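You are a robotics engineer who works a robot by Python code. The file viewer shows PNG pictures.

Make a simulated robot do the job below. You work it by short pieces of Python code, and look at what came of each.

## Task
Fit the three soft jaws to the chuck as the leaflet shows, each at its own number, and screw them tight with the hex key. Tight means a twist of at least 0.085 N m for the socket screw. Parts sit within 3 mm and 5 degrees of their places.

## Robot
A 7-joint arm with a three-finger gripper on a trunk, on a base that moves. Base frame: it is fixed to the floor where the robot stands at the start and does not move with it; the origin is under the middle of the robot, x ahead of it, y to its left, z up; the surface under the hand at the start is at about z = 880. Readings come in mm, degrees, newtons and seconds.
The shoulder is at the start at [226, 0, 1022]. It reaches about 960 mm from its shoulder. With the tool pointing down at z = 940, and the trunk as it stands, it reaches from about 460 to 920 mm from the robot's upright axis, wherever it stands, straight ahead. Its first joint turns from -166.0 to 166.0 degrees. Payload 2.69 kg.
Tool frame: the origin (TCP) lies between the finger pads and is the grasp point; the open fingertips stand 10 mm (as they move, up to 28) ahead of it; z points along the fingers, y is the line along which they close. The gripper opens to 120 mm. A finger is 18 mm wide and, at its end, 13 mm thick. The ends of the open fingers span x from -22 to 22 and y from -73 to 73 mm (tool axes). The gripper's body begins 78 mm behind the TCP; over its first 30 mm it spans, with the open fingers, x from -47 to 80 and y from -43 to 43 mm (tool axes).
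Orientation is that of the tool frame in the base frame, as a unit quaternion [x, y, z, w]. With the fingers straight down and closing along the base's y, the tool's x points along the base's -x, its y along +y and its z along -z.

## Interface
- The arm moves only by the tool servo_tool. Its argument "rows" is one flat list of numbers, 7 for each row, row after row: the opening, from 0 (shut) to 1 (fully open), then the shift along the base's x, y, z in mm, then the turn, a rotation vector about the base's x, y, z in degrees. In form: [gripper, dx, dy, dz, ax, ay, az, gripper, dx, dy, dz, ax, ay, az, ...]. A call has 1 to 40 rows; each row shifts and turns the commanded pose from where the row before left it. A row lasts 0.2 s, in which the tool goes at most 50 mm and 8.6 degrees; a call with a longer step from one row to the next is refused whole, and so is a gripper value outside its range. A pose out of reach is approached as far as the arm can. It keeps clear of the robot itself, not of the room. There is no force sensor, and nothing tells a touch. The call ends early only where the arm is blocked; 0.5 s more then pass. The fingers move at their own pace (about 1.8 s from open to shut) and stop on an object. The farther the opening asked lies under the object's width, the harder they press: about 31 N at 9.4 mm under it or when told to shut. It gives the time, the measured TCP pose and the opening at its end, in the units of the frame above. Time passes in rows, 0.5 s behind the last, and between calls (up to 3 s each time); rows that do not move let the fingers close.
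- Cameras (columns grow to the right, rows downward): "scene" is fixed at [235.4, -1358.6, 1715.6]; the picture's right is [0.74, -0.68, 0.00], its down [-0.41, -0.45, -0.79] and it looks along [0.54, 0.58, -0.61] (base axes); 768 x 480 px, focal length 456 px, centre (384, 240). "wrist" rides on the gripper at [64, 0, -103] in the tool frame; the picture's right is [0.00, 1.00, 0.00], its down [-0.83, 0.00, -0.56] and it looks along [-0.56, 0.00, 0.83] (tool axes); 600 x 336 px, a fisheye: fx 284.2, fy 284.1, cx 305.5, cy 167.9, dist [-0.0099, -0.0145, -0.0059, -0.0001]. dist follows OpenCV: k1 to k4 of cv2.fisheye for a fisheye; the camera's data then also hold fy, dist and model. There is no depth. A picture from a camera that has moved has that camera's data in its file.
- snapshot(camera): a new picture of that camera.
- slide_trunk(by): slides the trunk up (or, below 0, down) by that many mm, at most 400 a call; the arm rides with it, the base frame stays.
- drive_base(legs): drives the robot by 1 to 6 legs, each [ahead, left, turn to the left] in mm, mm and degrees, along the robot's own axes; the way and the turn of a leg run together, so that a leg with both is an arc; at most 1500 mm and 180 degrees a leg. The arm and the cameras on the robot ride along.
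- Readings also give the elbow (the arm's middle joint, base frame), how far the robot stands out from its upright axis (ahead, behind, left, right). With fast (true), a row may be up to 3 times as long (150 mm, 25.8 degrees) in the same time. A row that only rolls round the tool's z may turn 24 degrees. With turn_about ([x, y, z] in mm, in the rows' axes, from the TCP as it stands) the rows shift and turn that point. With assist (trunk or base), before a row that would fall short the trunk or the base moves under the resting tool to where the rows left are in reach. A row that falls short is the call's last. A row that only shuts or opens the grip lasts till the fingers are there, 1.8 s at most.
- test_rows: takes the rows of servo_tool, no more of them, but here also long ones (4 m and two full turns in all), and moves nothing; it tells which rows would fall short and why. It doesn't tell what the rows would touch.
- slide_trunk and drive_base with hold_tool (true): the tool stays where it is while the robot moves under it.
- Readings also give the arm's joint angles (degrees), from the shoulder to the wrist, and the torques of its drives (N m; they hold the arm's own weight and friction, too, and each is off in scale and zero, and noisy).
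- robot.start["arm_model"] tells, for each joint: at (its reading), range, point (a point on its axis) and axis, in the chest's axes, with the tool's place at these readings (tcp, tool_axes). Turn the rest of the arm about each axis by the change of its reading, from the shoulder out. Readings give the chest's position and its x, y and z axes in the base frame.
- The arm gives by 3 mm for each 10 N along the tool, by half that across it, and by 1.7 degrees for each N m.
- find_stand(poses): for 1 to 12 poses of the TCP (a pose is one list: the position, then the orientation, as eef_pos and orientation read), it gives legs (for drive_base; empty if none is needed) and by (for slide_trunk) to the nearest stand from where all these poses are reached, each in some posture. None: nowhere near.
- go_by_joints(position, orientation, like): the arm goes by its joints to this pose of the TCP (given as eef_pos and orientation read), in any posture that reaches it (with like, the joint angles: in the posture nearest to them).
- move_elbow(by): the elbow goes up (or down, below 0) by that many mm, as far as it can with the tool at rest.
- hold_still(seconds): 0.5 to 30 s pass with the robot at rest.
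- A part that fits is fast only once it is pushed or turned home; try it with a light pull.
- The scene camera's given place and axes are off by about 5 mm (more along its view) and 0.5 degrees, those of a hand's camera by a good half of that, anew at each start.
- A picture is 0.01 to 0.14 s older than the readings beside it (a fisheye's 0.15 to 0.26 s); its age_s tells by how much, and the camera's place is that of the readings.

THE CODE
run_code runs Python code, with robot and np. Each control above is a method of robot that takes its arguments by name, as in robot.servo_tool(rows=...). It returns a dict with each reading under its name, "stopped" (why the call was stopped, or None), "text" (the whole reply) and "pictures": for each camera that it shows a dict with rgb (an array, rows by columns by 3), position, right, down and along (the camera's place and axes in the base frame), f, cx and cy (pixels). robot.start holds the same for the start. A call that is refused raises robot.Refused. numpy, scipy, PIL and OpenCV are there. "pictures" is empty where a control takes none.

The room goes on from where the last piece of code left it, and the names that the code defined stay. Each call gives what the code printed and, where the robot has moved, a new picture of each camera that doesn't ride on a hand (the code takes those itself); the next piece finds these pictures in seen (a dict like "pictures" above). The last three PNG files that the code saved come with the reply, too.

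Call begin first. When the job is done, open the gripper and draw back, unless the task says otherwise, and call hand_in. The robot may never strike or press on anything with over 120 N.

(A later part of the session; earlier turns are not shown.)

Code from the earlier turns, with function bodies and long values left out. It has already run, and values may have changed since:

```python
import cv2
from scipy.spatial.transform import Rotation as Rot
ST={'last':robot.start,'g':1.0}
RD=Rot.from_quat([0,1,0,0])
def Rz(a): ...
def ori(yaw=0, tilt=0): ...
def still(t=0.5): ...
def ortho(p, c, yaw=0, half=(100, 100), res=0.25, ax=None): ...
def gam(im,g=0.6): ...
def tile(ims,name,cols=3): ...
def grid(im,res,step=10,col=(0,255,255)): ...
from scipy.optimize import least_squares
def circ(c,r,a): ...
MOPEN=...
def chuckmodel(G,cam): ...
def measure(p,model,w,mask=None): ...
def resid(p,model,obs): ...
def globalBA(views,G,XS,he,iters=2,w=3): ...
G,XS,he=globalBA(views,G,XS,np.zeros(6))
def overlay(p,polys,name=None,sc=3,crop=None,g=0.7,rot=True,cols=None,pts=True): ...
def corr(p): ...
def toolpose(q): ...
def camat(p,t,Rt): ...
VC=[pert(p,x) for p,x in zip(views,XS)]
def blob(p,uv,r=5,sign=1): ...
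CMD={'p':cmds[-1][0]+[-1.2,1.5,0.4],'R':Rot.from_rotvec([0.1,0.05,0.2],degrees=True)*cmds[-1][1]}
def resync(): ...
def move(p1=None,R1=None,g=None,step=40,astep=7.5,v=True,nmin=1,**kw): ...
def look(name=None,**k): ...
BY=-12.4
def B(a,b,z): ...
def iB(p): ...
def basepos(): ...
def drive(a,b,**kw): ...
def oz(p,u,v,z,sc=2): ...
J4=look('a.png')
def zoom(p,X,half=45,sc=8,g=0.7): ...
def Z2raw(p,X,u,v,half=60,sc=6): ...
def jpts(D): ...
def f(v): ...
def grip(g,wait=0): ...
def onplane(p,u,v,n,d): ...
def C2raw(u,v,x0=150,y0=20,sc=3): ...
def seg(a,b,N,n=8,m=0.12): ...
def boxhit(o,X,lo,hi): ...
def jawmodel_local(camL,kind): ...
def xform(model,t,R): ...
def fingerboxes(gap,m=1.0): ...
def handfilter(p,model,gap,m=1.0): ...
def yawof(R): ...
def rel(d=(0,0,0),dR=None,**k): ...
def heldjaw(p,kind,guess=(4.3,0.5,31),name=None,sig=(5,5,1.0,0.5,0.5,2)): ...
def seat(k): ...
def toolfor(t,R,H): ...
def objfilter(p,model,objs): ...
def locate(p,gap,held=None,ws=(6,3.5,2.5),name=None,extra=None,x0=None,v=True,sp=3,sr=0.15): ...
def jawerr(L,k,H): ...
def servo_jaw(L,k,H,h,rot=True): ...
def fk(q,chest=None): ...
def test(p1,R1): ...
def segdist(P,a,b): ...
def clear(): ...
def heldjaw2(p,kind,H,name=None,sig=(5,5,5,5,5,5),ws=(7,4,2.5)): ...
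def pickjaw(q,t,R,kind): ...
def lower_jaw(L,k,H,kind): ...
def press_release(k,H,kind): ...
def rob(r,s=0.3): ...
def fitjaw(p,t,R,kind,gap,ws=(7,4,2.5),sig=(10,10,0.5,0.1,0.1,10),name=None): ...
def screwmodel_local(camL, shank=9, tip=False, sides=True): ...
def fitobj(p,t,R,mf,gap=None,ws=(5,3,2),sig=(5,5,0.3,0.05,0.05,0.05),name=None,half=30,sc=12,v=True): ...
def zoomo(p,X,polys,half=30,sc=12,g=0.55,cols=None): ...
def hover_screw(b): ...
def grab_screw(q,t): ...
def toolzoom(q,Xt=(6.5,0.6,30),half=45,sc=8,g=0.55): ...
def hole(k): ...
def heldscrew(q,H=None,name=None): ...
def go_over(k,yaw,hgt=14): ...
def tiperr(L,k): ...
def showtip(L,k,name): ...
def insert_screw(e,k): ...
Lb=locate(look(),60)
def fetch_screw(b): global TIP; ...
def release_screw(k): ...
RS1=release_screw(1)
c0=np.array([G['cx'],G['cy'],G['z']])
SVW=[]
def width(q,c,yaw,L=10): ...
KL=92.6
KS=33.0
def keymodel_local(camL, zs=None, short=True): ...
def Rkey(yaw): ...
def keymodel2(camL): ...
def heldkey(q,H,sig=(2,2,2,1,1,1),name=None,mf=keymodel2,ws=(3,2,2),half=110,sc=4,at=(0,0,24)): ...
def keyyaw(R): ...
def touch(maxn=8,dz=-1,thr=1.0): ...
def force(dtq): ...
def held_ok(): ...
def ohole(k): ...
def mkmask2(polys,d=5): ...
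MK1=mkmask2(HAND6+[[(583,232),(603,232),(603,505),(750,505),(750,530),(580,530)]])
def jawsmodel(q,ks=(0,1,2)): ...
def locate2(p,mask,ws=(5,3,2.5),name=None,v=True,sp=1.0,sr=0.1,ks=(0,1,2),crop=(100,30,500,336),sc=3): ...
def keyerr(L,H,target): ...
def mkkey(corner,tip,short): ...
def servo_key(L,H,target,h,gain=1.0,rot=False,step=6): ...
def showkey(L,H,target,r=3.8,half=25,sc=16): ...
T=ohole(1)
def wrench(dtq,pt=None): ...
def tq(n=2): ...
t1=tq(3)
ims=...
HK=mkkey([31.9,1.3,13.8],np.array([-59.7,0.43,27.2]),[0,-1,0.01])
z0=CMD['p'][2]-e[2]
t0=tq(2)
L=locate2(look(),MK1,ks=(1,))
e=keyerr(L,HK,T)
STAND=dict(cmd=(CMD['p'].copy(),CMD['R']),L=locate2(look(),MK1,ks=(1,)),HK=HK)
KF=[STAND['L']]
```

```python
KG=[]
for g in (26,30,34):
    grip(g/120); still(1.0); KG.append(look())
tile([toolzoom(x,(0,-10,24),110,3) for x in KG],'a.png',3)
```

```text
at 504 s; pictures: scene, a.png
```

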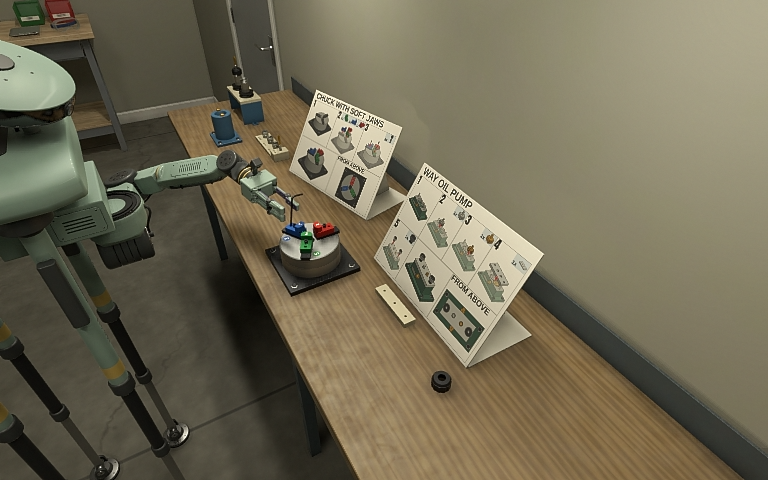

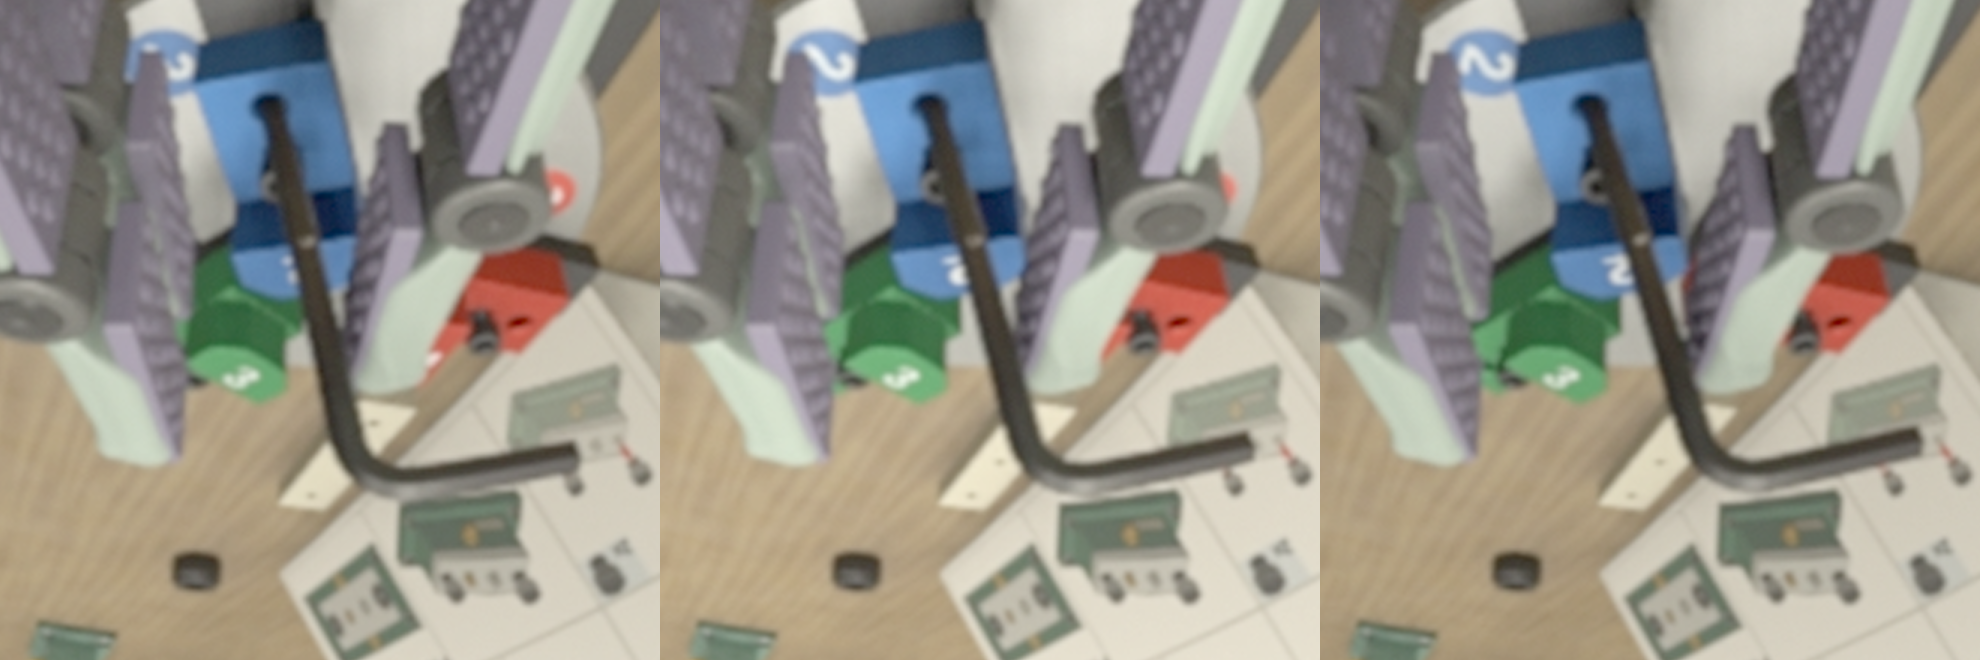

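```python
KH=[KG[-1]]
for g in (38,42):
    grip(g/120); still(1.0); KH.append(look())
tile([toolzoom(x,(0,-10,24),110,3) for x in KH],'a.png',3)
```

```text
at 508 s; pictures: scene, a.png
```

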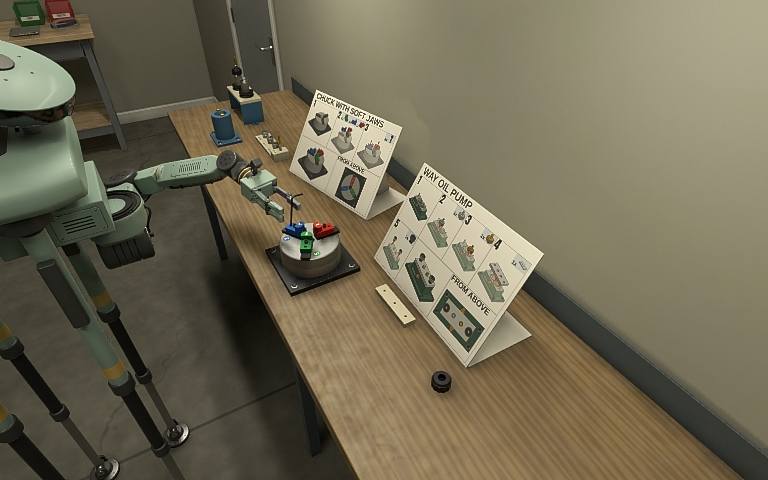

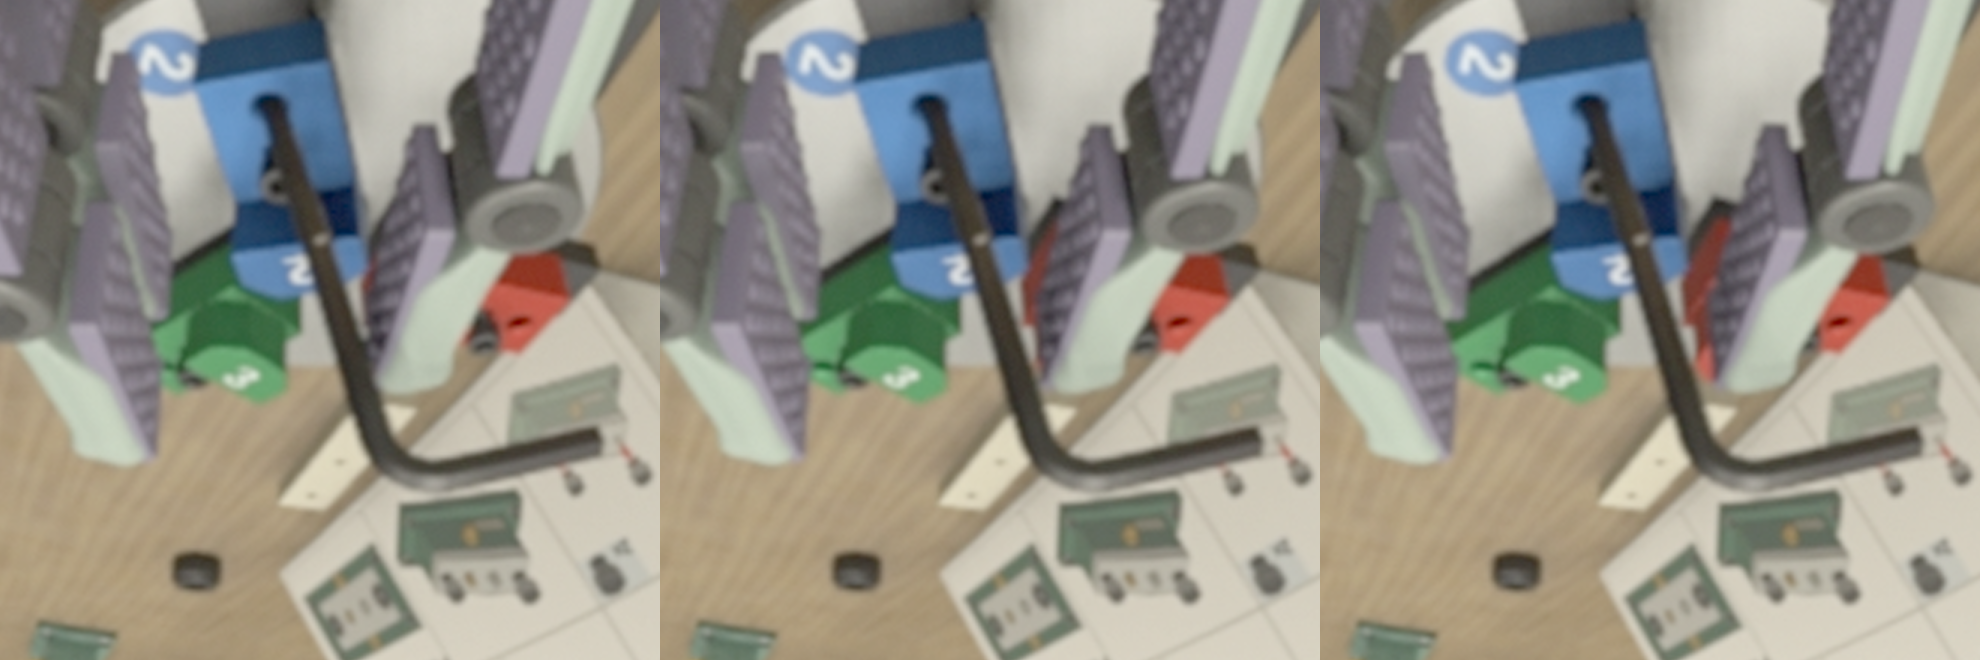

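```python
grip(56/120); Rh=CMD['R']
rel(Rh.apply([0,0,-30]),step=8,v=False); KI=locate(look(),56)
rel(Rh.apply([0,0,-25])+[0,0,15],step=10,v=False); grip(1.0); KJ=locate(look('b.png'),120)
Rk0=Rot.from_rotvec(np.radians(11)*Rz(BY+15).apply([0,1,0]))*Rz(BY+15)
base=ohole(1)+[0,0,-8.2]
def fitkey_multi(qs,gaps,x0=None,ws=(9,5,3,2),R0=None,tip0=None,st=0.7,zs=(-10,-78)):
    x=np.zeros(6) if x0 is None else x0
    def P(x):
        R=Rot.from_rotvec(x[3:],degrees=True)*R0; return tip0+x[:3]+R.apply([0,0,KL]),R
    for w in ws:
        t,R=P(x); data=[]
        for q_,g in zip(qs,gaps):
            mw=handfilter(q_,xform(keymodel_local(R.inv().apply(q_['position']-t),zs),t,R),g,1.0)
            data.append((q_,xform(mw,-R.inv().apply(t),R.inv()),measure(q_,mw,w,MOPEN if g>100 else None)))
        g_=lambda x:np.concatenate([resid(q_,xform(ml,*P(x)),o) for q_,ml,o in data])
        x=least_squares(lambda x:np.r_[0.5*rob(g_(x)),x[:3]/st,x[3:]/10],x).x
    t,R=P(x); print('x',x,'med',np.median(np.abs(g_(x))).round(2),'corner',iB(t),'axis',iB(R.apply([0,0,1]))*100,'short',iB(R.apply([1,0,0]))*100)
    return t,R,[zoomo(q_,t+R.apply([0,0,-40]),[m[0] for m in xform(ml,t,R)],110,3) for q_,ml,o in data]
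KK=locate(KH[-1],42)
t,R,ims=fitkey_multi([KK,KI,KJ],[42,56,120],R0=Rk0,tip0=base); tile(ims,'a.png',3)
```

```text
locate dx [ 0.43  0.62 -0.38 -0.02 -0.03 -0.03] med 0.07 43
locate dx [ 0.52  0.31  0.19  0.03  0.06 -0.05] med 0.18 115
locate dx [-0.21  0.6  -0.08 -0.03 -0.02 -0.02] med 0.07 22
x [-1.24 -0.67 -0.99  1.41  1.67 -2.56] med 0.3 corner [ 826.92 -291.72 1063.94] axis [21.9   2.3  97.55] short [ 95.18  21.52 -21.87]
at 513 s; pictures: scene, b.png, a.png
```

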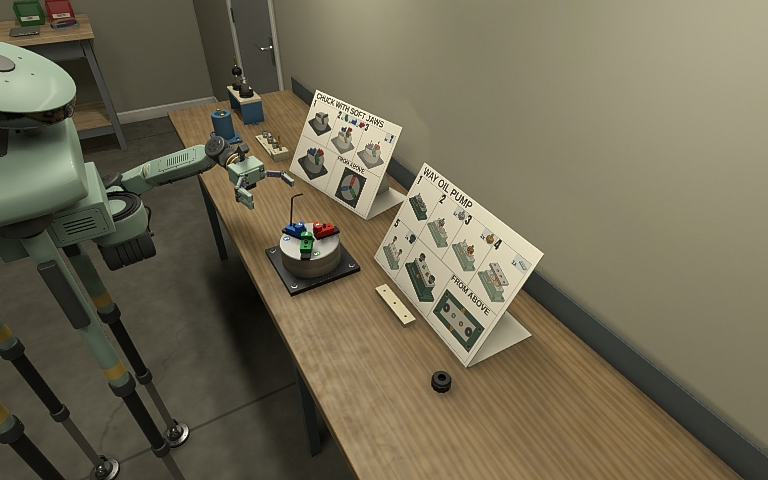

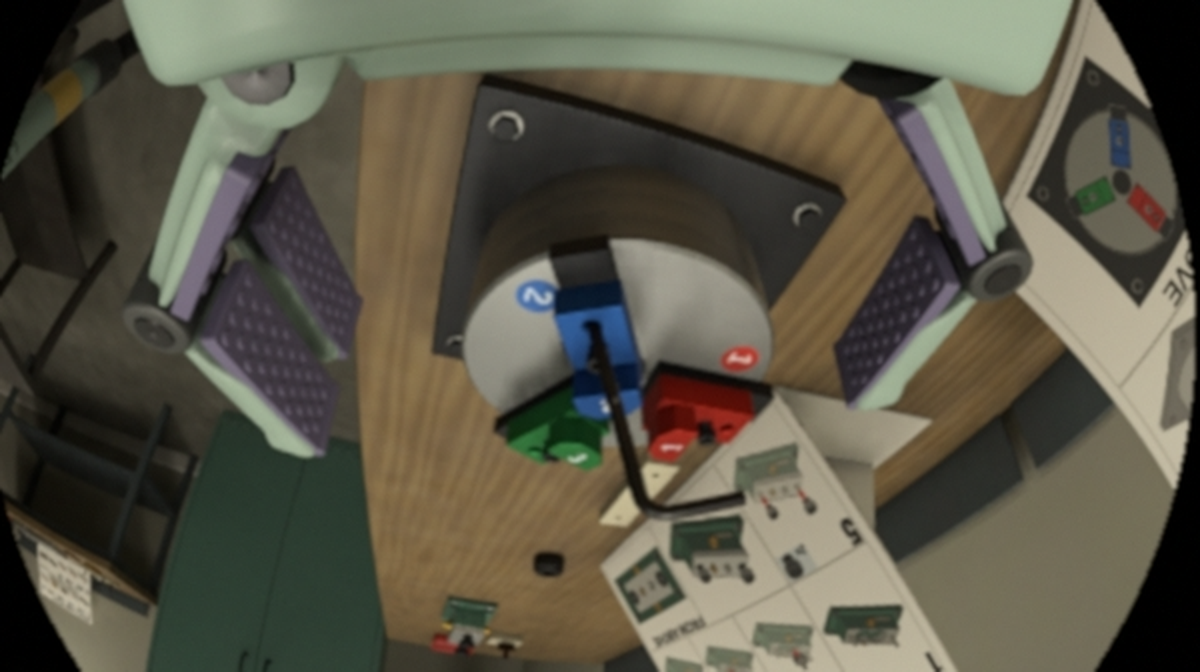

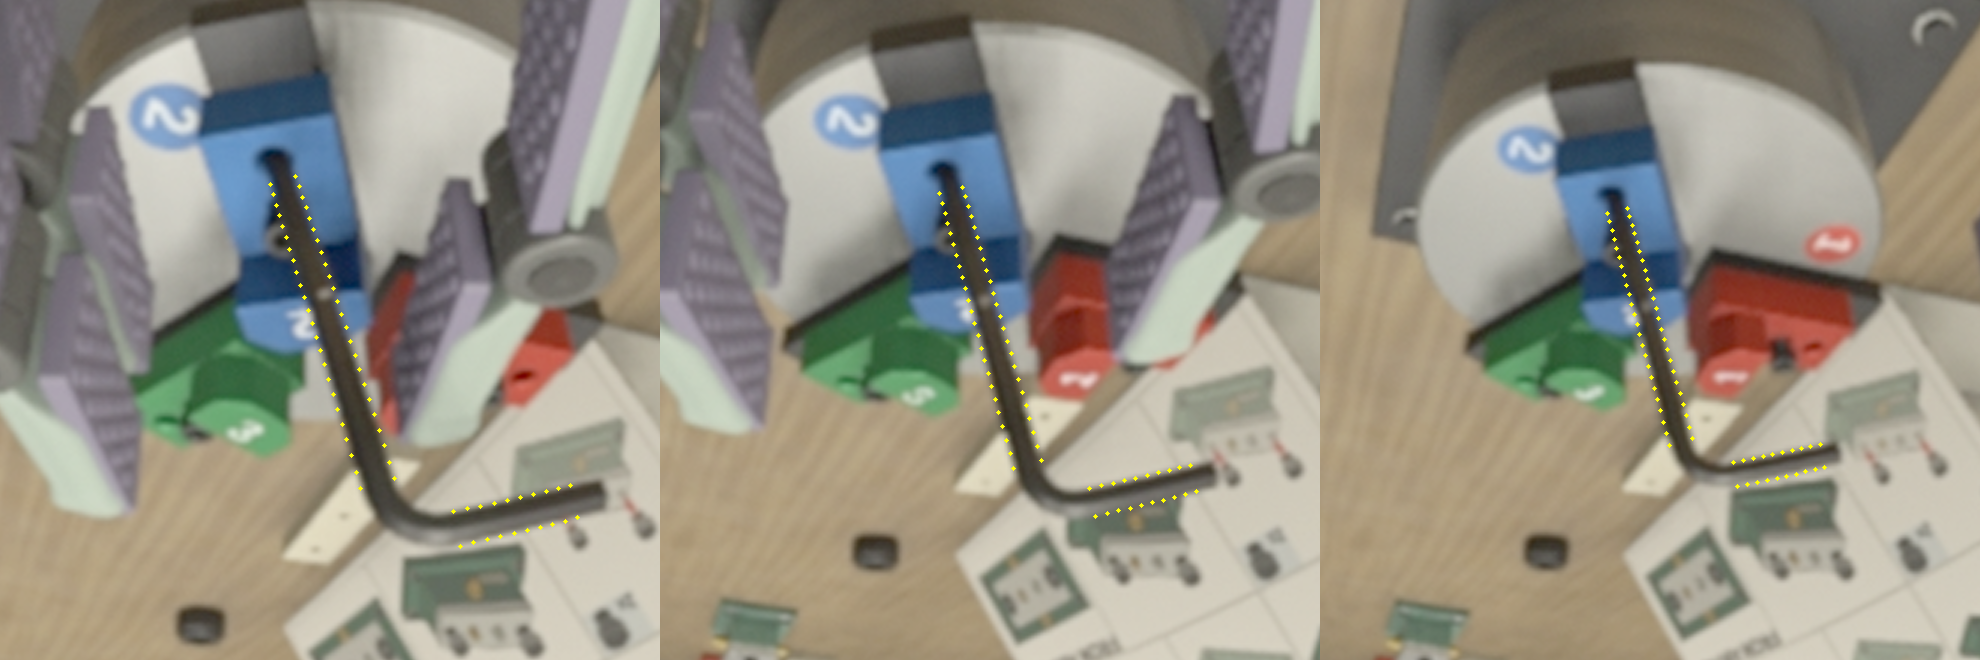

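```python
KS0=(t,R)
move(B(790,-190,1100),ori(BY+105,-40),step=25,astep=6); clear()
move(B(790,-220,1125),ori(BY+90,0),step=25,astep=6); clear()
move(B(790,-290,1125),ori(BY+60,0)); KM=locate(look('a.png'),120)
HT=(np.array([6.3,0.7,17.0]),RD.inv())
tp,Rp=toolfor(t,R,HT); print(iB(tp),iB(Rp.apply([0,0,1])))
print(test(tp+Rp.apply([0,0,-30]),Rp)['text'])
print(robot.find_stand(poses=[[*map(float,tp+Rp.apply([0,0,-30])),*map(float,Rp.as_quat())]])['text'])
```

```text
at [ 730.1 -355.1 1101.5] err [-0.67  0.11  1.5 ] aerr [-0.04 -0.29 -0.08] gap 119.9 q [-89.5, 111.7, 61.1, 113.5, 30.9, 75.0, 42.4] t 515.1
elbow [ 446.8   116.81 1167.65] wrist [ 750.98  -42.75 1281.06] dist upper/fore/hand [593, 529, 413, 321]
at [ 724.1 -384.6 1125.7] err [-0.23 -0.09  0.7 ] aerr [ 0.14 -0.18 -0.42] gap 119.9 q [-62.2, 121.4, 57.8, 103.5, 50.0, 108.7, 34.4] t 517.2
elbow [ 579.33   41.28 1224.53] wrist [ 788.21 -220.28 1361.63] dist upper/fore/hand [518, 491, 452, 340]
at [ 709.5 -451.6 1126.3] err [0.2  1.28 1.3 ] aerr [ 0.18 -0.42  0.05] gap 119.9 q [-49.0, 119.3, 57.5, 102.4, 52.2, 110.7, 52.3] t 518.4
locate dx [-0.88  0.33  0.87 -0.05  0.    0.01] med 0.17 113
[ 836.79 -290.66 1079.13] [-0.22 -0.02 -0.98]
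every row is in reach
legs: []
by: 0.0
at 519 s; pictures: scene, a.png
```

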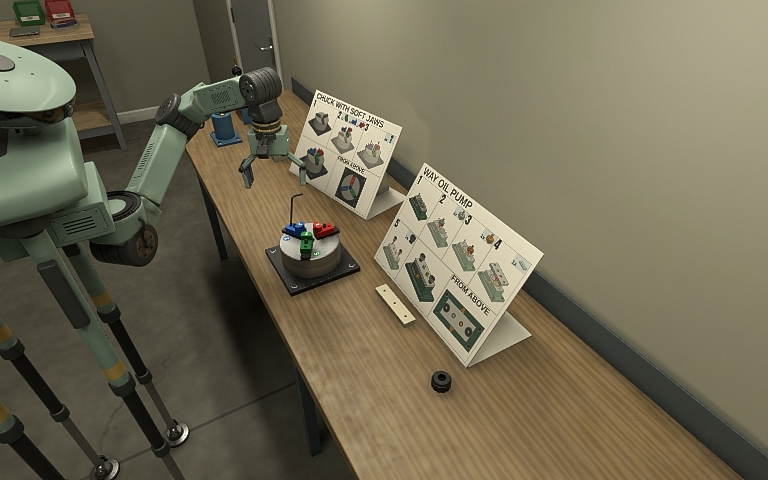

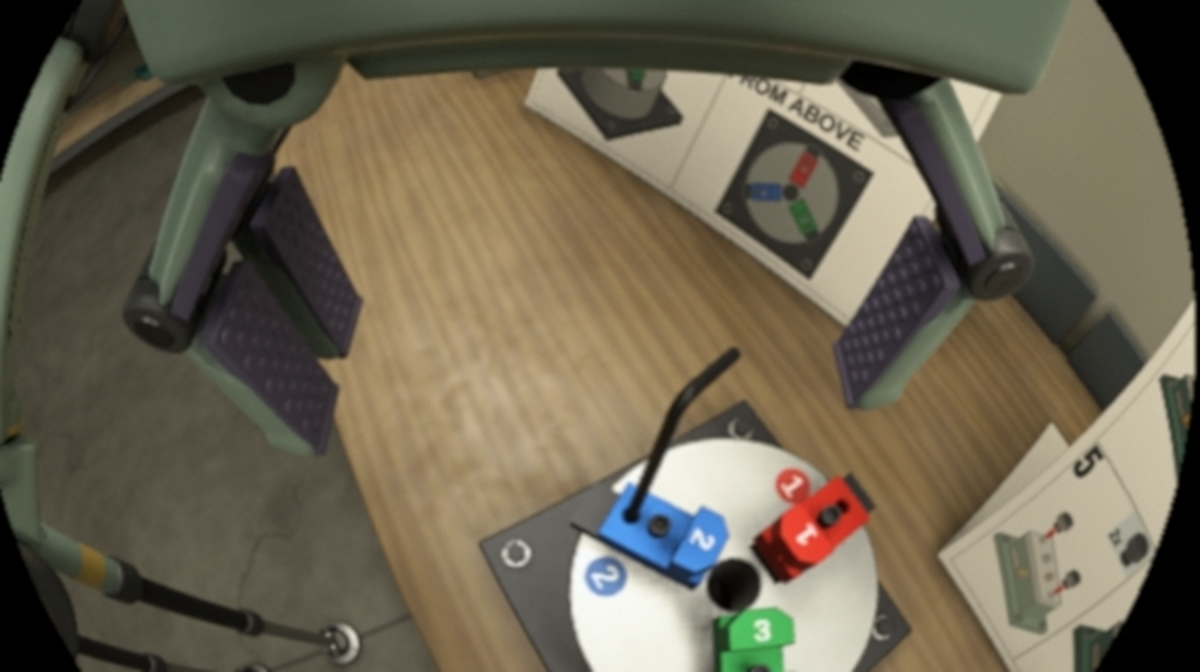

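```python
move(B(825,-292,1105),ori(BY+90,0)); KN=locate(look(),120)
move(tp+Rp.apply([0,0,-22]),Rp); KO=locate(look(),120); clear()
t,R,ims=fitkey_multi([KI,KJ,KM,KN,KO],[56,120,120,120,120],R0=KS0[1],tip0=KS0[0]+KS0[1].apply([0,0,-KL]),ws=(5,3,2)); tile(ims,'a.png',3)
tt,Rt=KO['tool']; print(Rt.inv().apply(t-tt),(Rt.inv()*R*RD).as_rotvec(degrees=True))
```

```text
at [ 742.2 -463.1 1106.6] err [-0.85 -0.76  1.6 ] aerr [-0.02 -0.16 -0.1 ] gap 119.9 q [-47.7, 120.8, 64.4, 99.1, 54.0, 106.6, 27.7] t 520.3
locate dx [0.73 0.76 0.61 0.01 0.03 0.02] med 0.1 101
at [ 759.8 -465.4 1100.9] err [ 0.13 -1.3   0.31] aerr [-0.31 -0.12 -0.14] gap 119.9 q [-40.0, 116.4, 68.8, 87.5, 50.4, 115.4, 106.8] t 523.4
locate dx [-0.06  0.69  0.89 -0.06  0.07 -0.01] med 0.11 139
elbow [ 680.    -26.79 1191.63] wrist [ 892.08 -284.65 1330.84] dist upper/fore/hand [429, 396, 332, 262]
x [ 0.24  0.88  1.64 -4.55 -1.13 -3.71] med 0.4 corner [ 823.98 -285.38 1065.91] axis [18.67  8.16 97.9 ] short [ 97.08  13.77 -19.66]
[ 7.28  8.18 38.99] [ 3.31 -1.21  4.33]
at 524 s; pictures: scene, a.png
```

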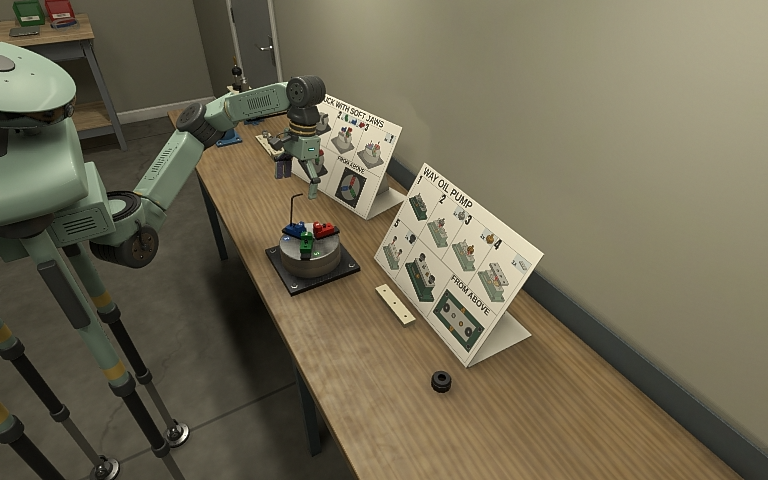

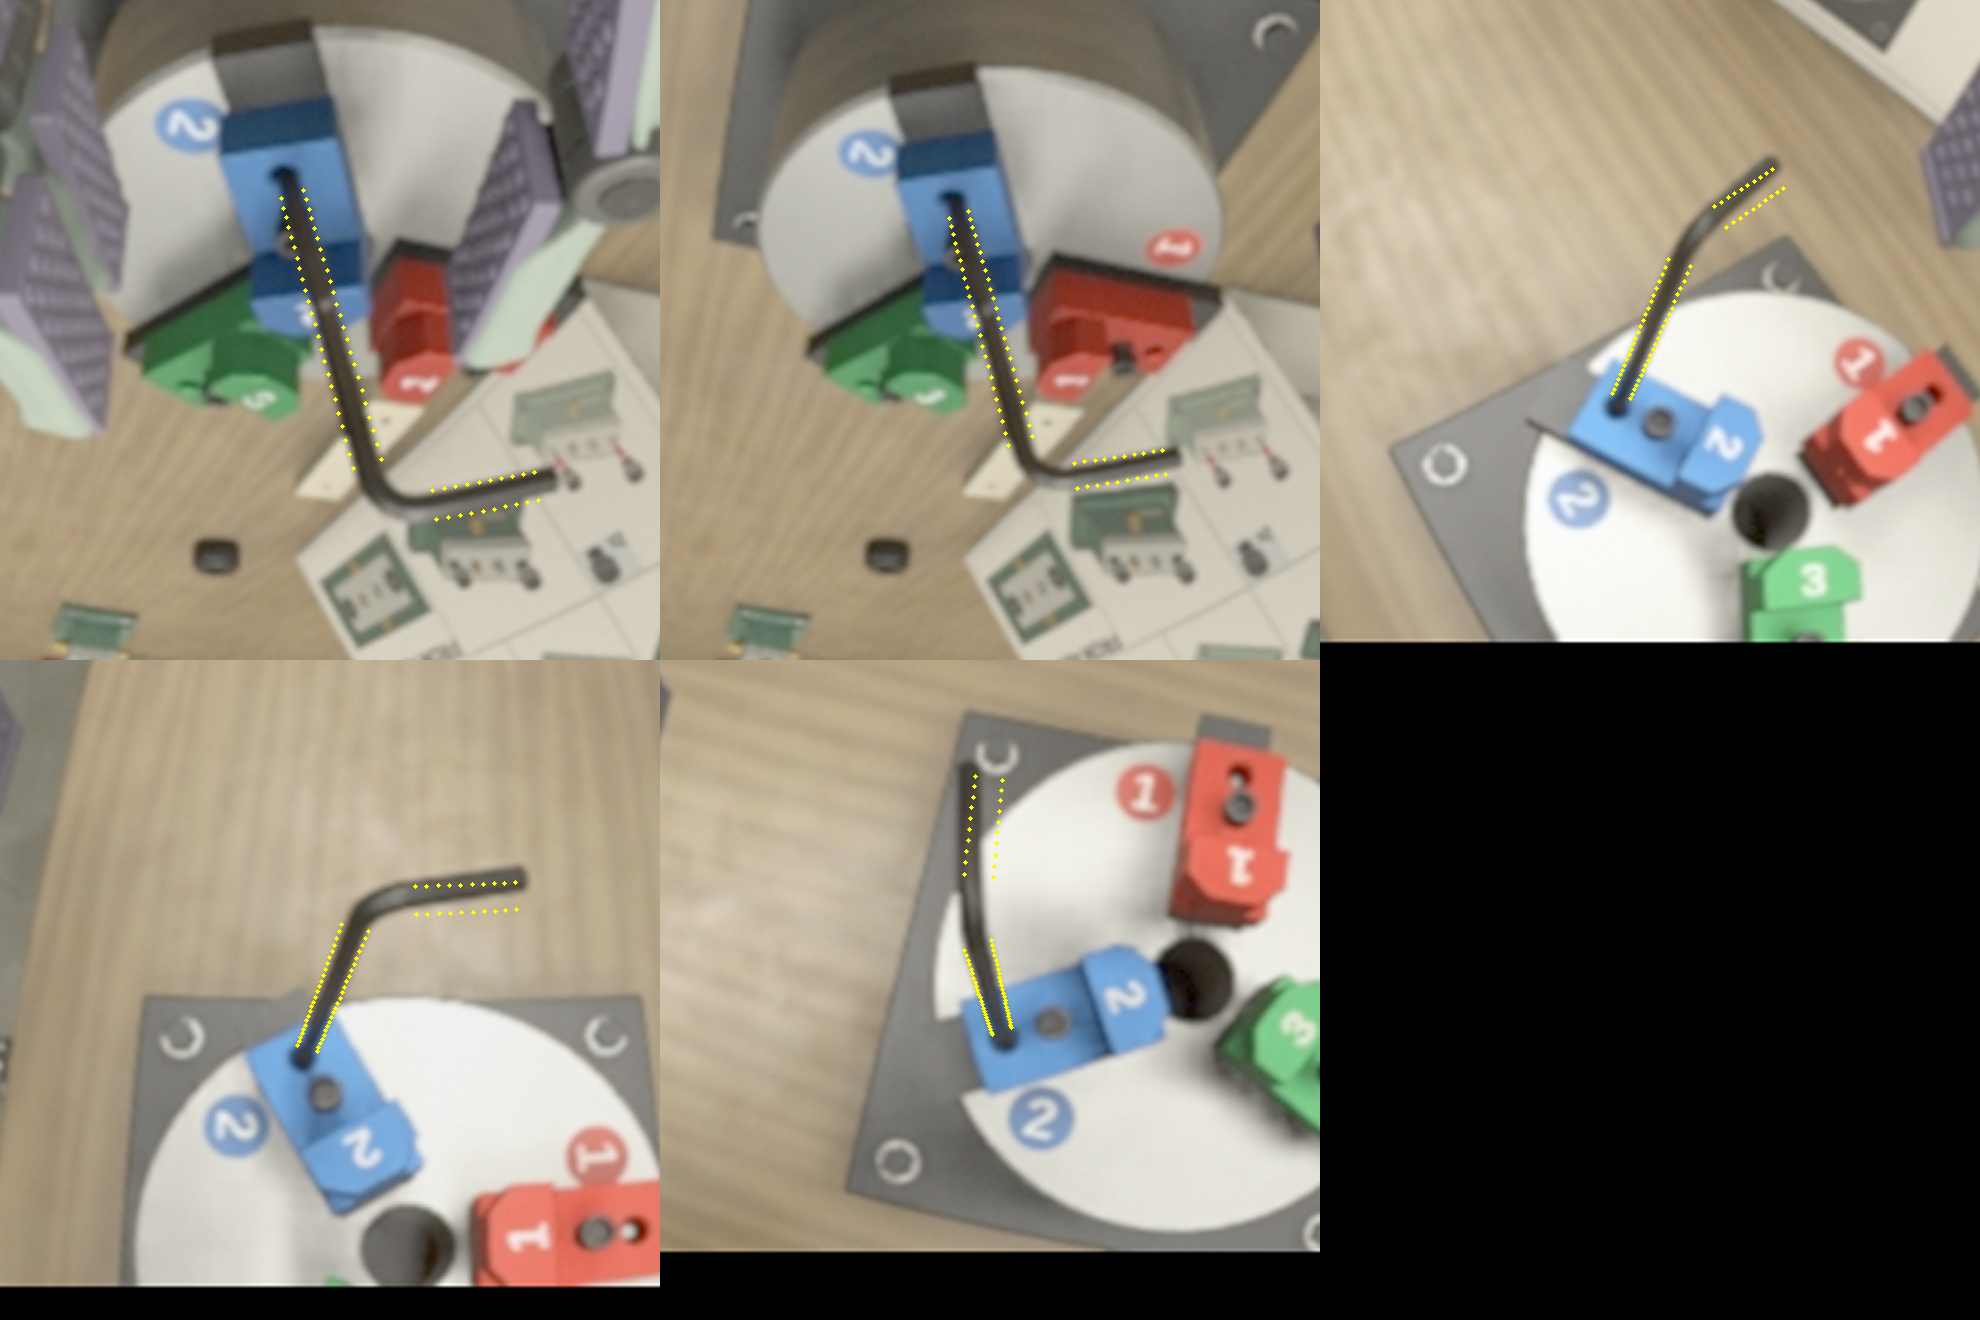

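```python
t,R,ims=fitkey_multi([KI,KJ,KM,KN,KO],[56,120,120,120,120],R0=Rot.from_rotvec(np.radians(-0.8)*B(1,0,0))*R*Rz(9),tip0=t+R.apply([0,0,-KL]),ws=(6,4,3,2)); tile(ims,'a.png',3)
tt,Rt=KO['tool']; print(Rt.inv().apply(t-tt),(Rt.inv()*R*RD).as_rotvec(degrees=True), t+R.apply([0,0,-KL])-ohole(1))
```

```text
x [ 0.1   0.02  0.9   0.13 -0.22 -2.73] med 0.37 corner [ 824.18 -285.19 1066.77] axis [18.78  8.33 97.87] short [ 94.85  24.33 -20.27]
[ 7.25  8.35 38.1 ] [ 3.45 -0.95 -1.86] [-0.89  0.22 -6.66]
at 524 s; pictures: a.png
```

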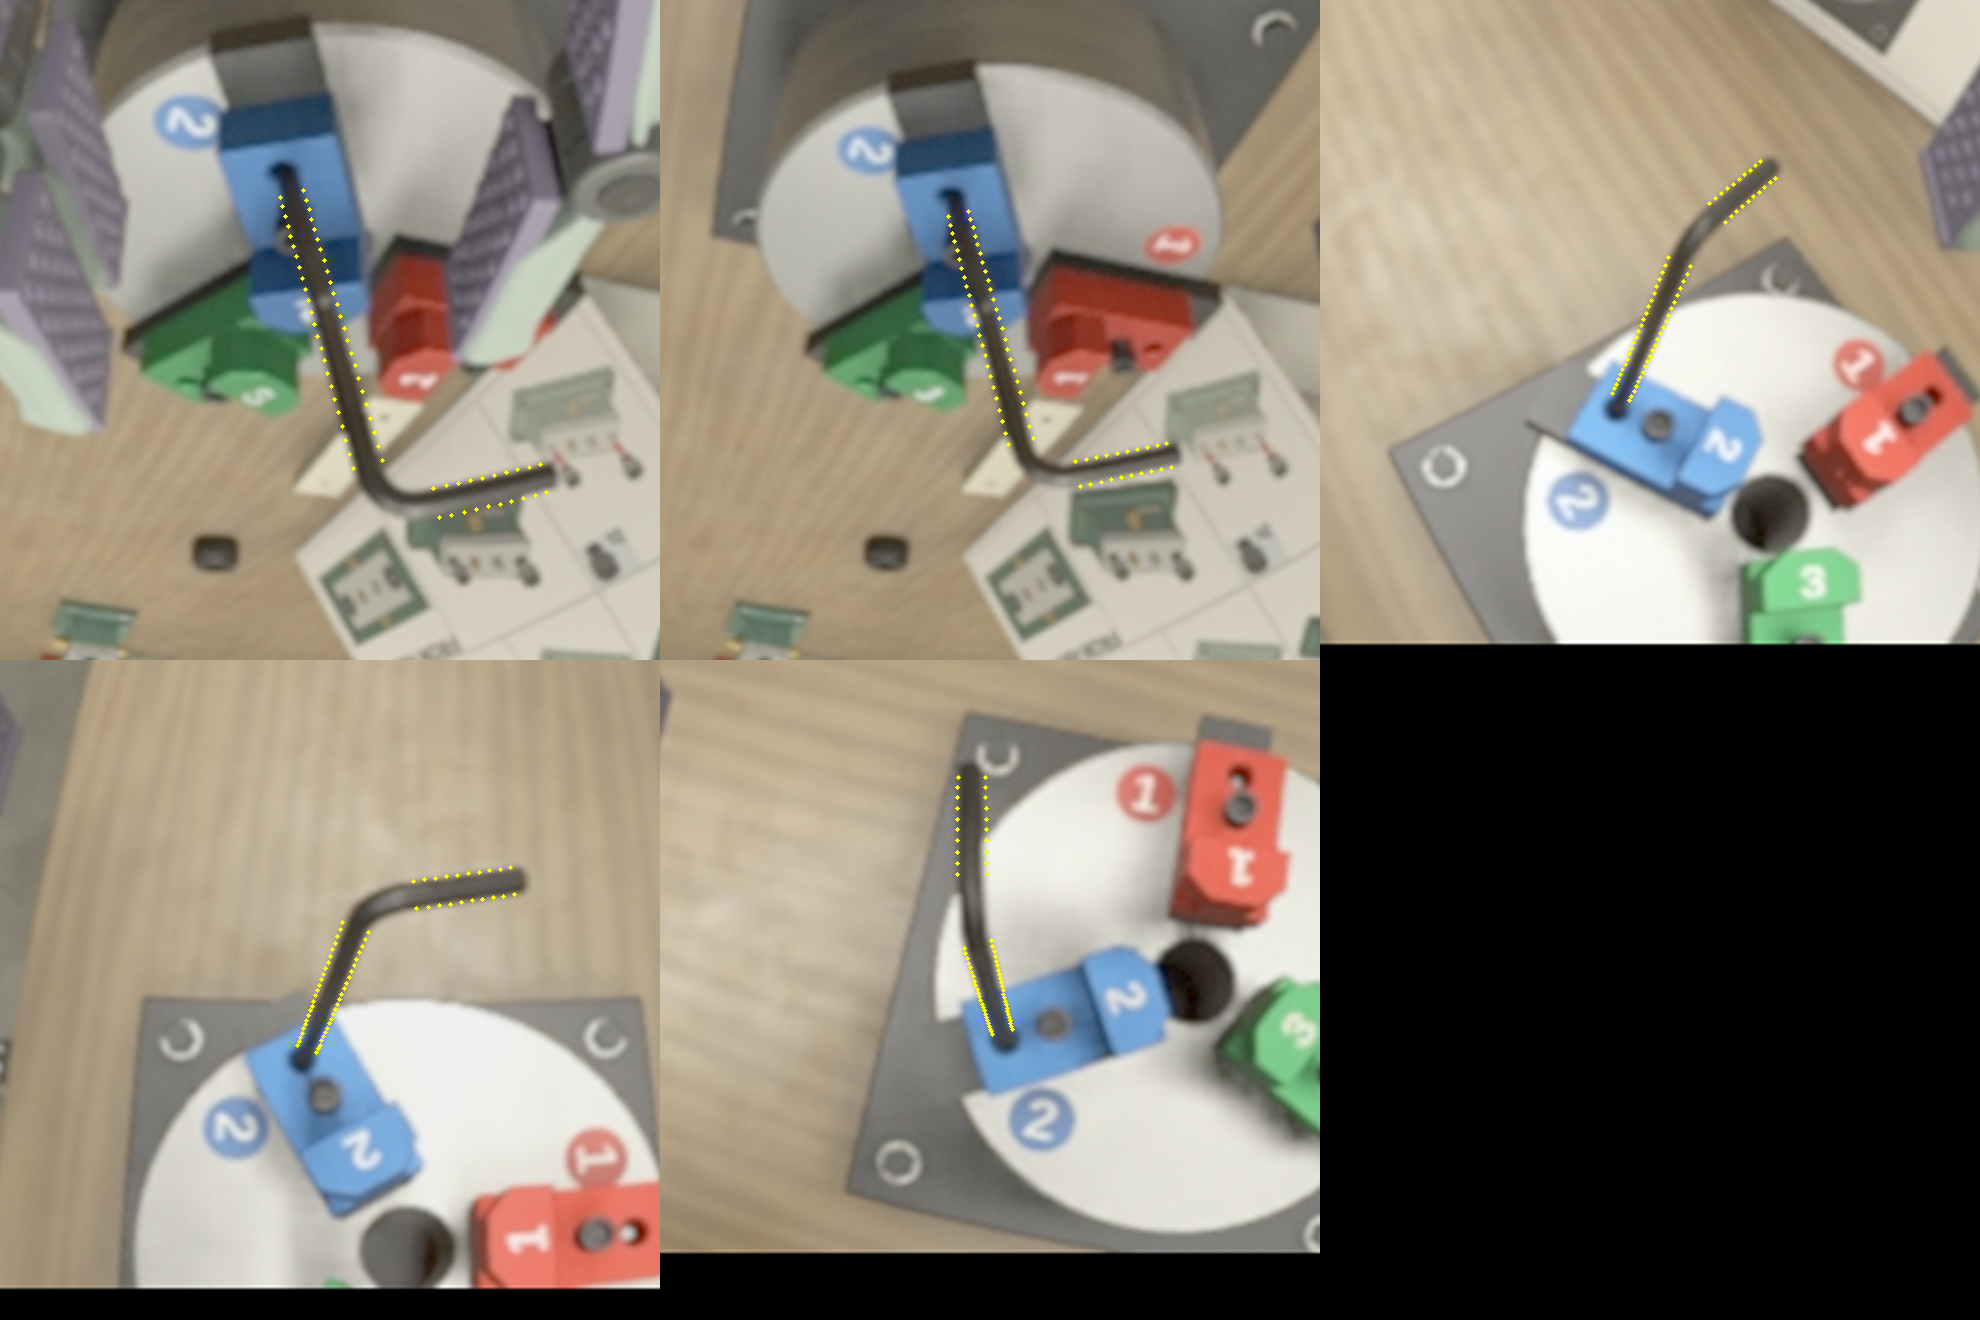

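```python
KS1=(t,R); HT=(np.array([6.0,0.7,17.0]),RD.inv())
tp,Rp=toolfor(t,R,HT); print(test(tp,Rp)['text'])
def goto_vis(L,tp,Rp,**k):
    tt,Rt=L['tool']; return rel(np.array(tp)-tt,Rp*Rt.inv(),**k)
goto_vis(KO,tp,Rp,step=10); grip(30/120)
KP=locate(look(),30); tt,Rt=KP['tool']; print(Rt.inv().apply(t-tt),(Rt.inv()*R*RD).as_rotvec(degrees=True))
t2,R2,ims=fitkey_multi([KN,KP],[120,30],R0=R,tip0=t+R.apply([0,0,-KL]),ws=(3,2),st=0.3); tile(ims,'a.png',2)
print(Rt.inv().apply(t2-tt),(Rt.inv()*R2*RD).as_rotvec(degrees=True))
```

```text
every row is in reach
at [ 752.8 -456.8 1082.1] err [-0.81 -1.96  1.49] aerr [-0.06 -0.09 -0.21] gap 119.9 q [-44.6, 113.7, 67.0, 93.7, 50.9, 110.9, 104.0] t 524.9
locate dx [ 0.21  0.31 -0.1  -0.04  0.12 -0.03] med 0.1 116
[ 5.93  0.83 17.25] [ 0.21 -0.09 -0.01]
x [-0.01 -0.01 -0.16  0.06  0.41  0.3 ] med 0.59 corner [ 824.79 -285.06 1066.48] axis [19.44  8.47 97.73] short [ 94.58  24.81 -20.96]
[ 5.26  0.81 17.41] [ 0.2   0.31 -0.33]
at 527 s; pictures: scene, a.png
```

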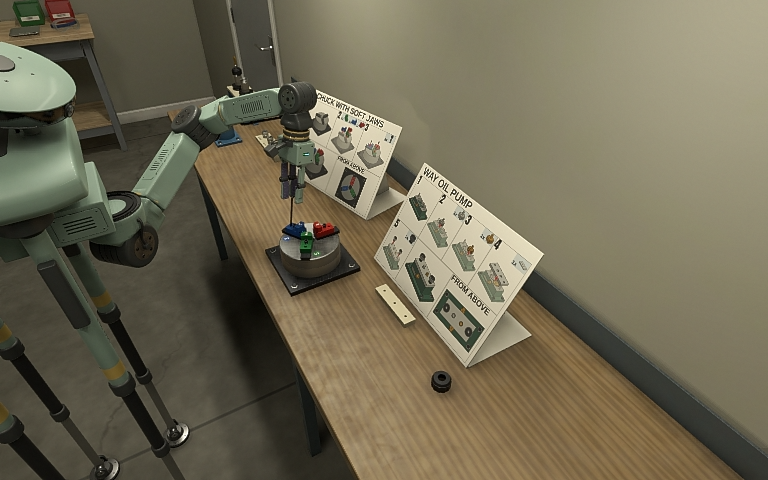

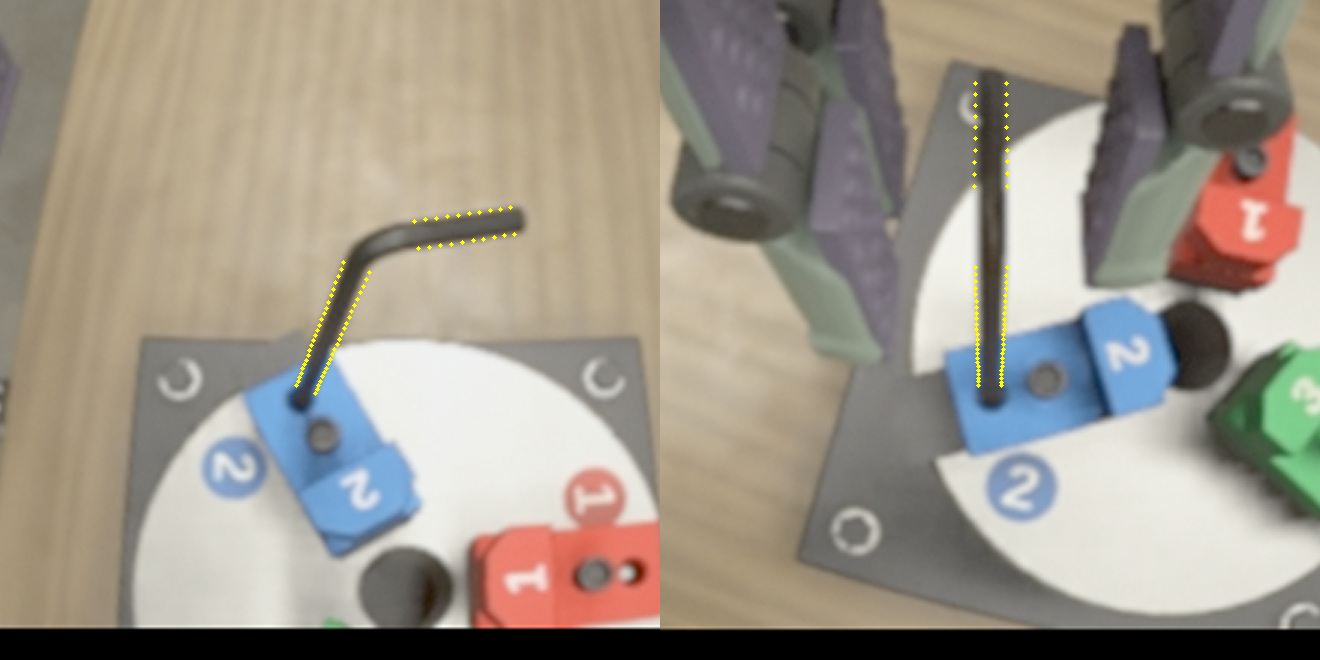

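```python
rel(Rt.apply([-1.0,0,0]),v=False); t0=tq(1)
r=grip(0,3); print(r['finger_gap'],wrench(tq(2)-t0)); KQ=look()
for i in range(3):
    r=rel(Rt.apply([0,0,-4]),step=2,v=False); print(r['finger_gap'],wrench(np.array(r['joint torques'])-t0))
rel(Rt.apply([0,0,-8]),step=4,v=False); KR_=look()
tile([toolzoom(x,(6,0,45),90,4) for x in (KP,KQ,KR_)],'a.png',3)
```

```text
5.3 [-0.11  0.03 -0.22]
5.3 [-0.46 -0.65 -1.22]
5.3 [ 0.31 -0.46 -1.14]
5.3 [ 0.11 -0.18 -1.57]
at 534 s; pictures: scene
```

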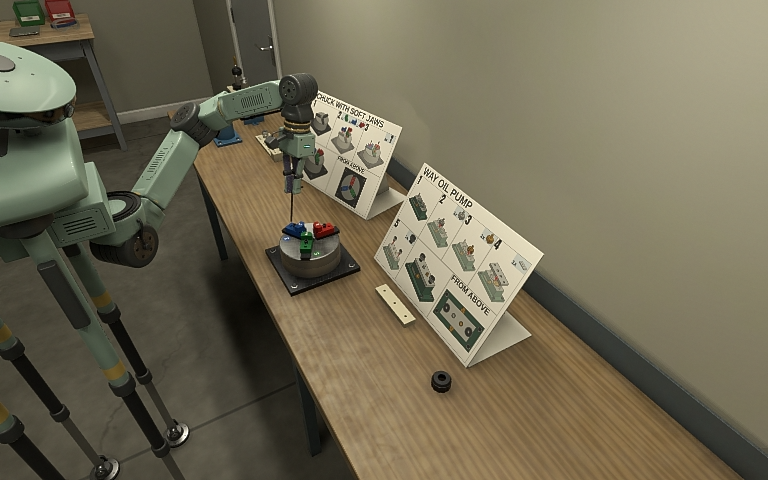

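```python
tile([toolzoom(x,(6,0,45),90,4) for x in (KP,KQ,KR_)],'e1.png',3)
HT=(np.array([6.6,0.7,17.2]),RD.inv())
tp,Rp=toolfor(c0+B(-50,0,50+KL),Rz(BY+10),HT)
rel([0,0,12],v=False); move(tp,Rp,step=15,astep=4); KT=look('e2.png')
def keymodel3(camL):
    out=keymodel_local(camL,zs=(-45,-KL+4),short=False); c=np.array(camL,float)
    u=c.copy(); u[2]=0; u/=np.linalg.norm(u); n=np.cross([0,0,1.],u)
    e=np.array([0,0,-KL])+2.6*u
    out.append((*seg(e-0.8*n,e+0.8*n,[0,0,-1],8,0),'g',1,'e'))
    e=np.array([KS,0,2.4]); out.append((*seg(e+[0,-0.8,0],e+[0,0.8,0],[1,0,0],8,0),'g',1,'e'))
    for s in (1,-1): out.append((*seg([20,s*2.35,0],[KS-2,s*2.35,0],[0,s,0],6,0),'g',1,'e'))
    return out
KR=2.4
h=heldkey(KT,HT,sig=(0.7,1,0.5,1,1,1),mf=keymodel3,name='e3.png',half=80,sc=6,at=(6,0,40))
```

```text
at [ 702.5 -506.  1119.2] err [0.86 0.4  1.64] aerr [-0.23  0.   -0.12] gap 5.3 q [-40.8, 120.7, 61.3, 100.0, 52.5, 108.2, 98.0] t 536.7
fit dx [-0.19  0.06  0.17  0.47 -0.24  0.21] med 0.23 mean 0.21 76
corner [ 6.41  0.76 17.37] axis [   0.41    0.82 -100.  ] short [-100.     -0.37   -0.41] tip [  6.03   0.01 109.97]
at 537 s; pictures: scene, e2.png, e3.png
```

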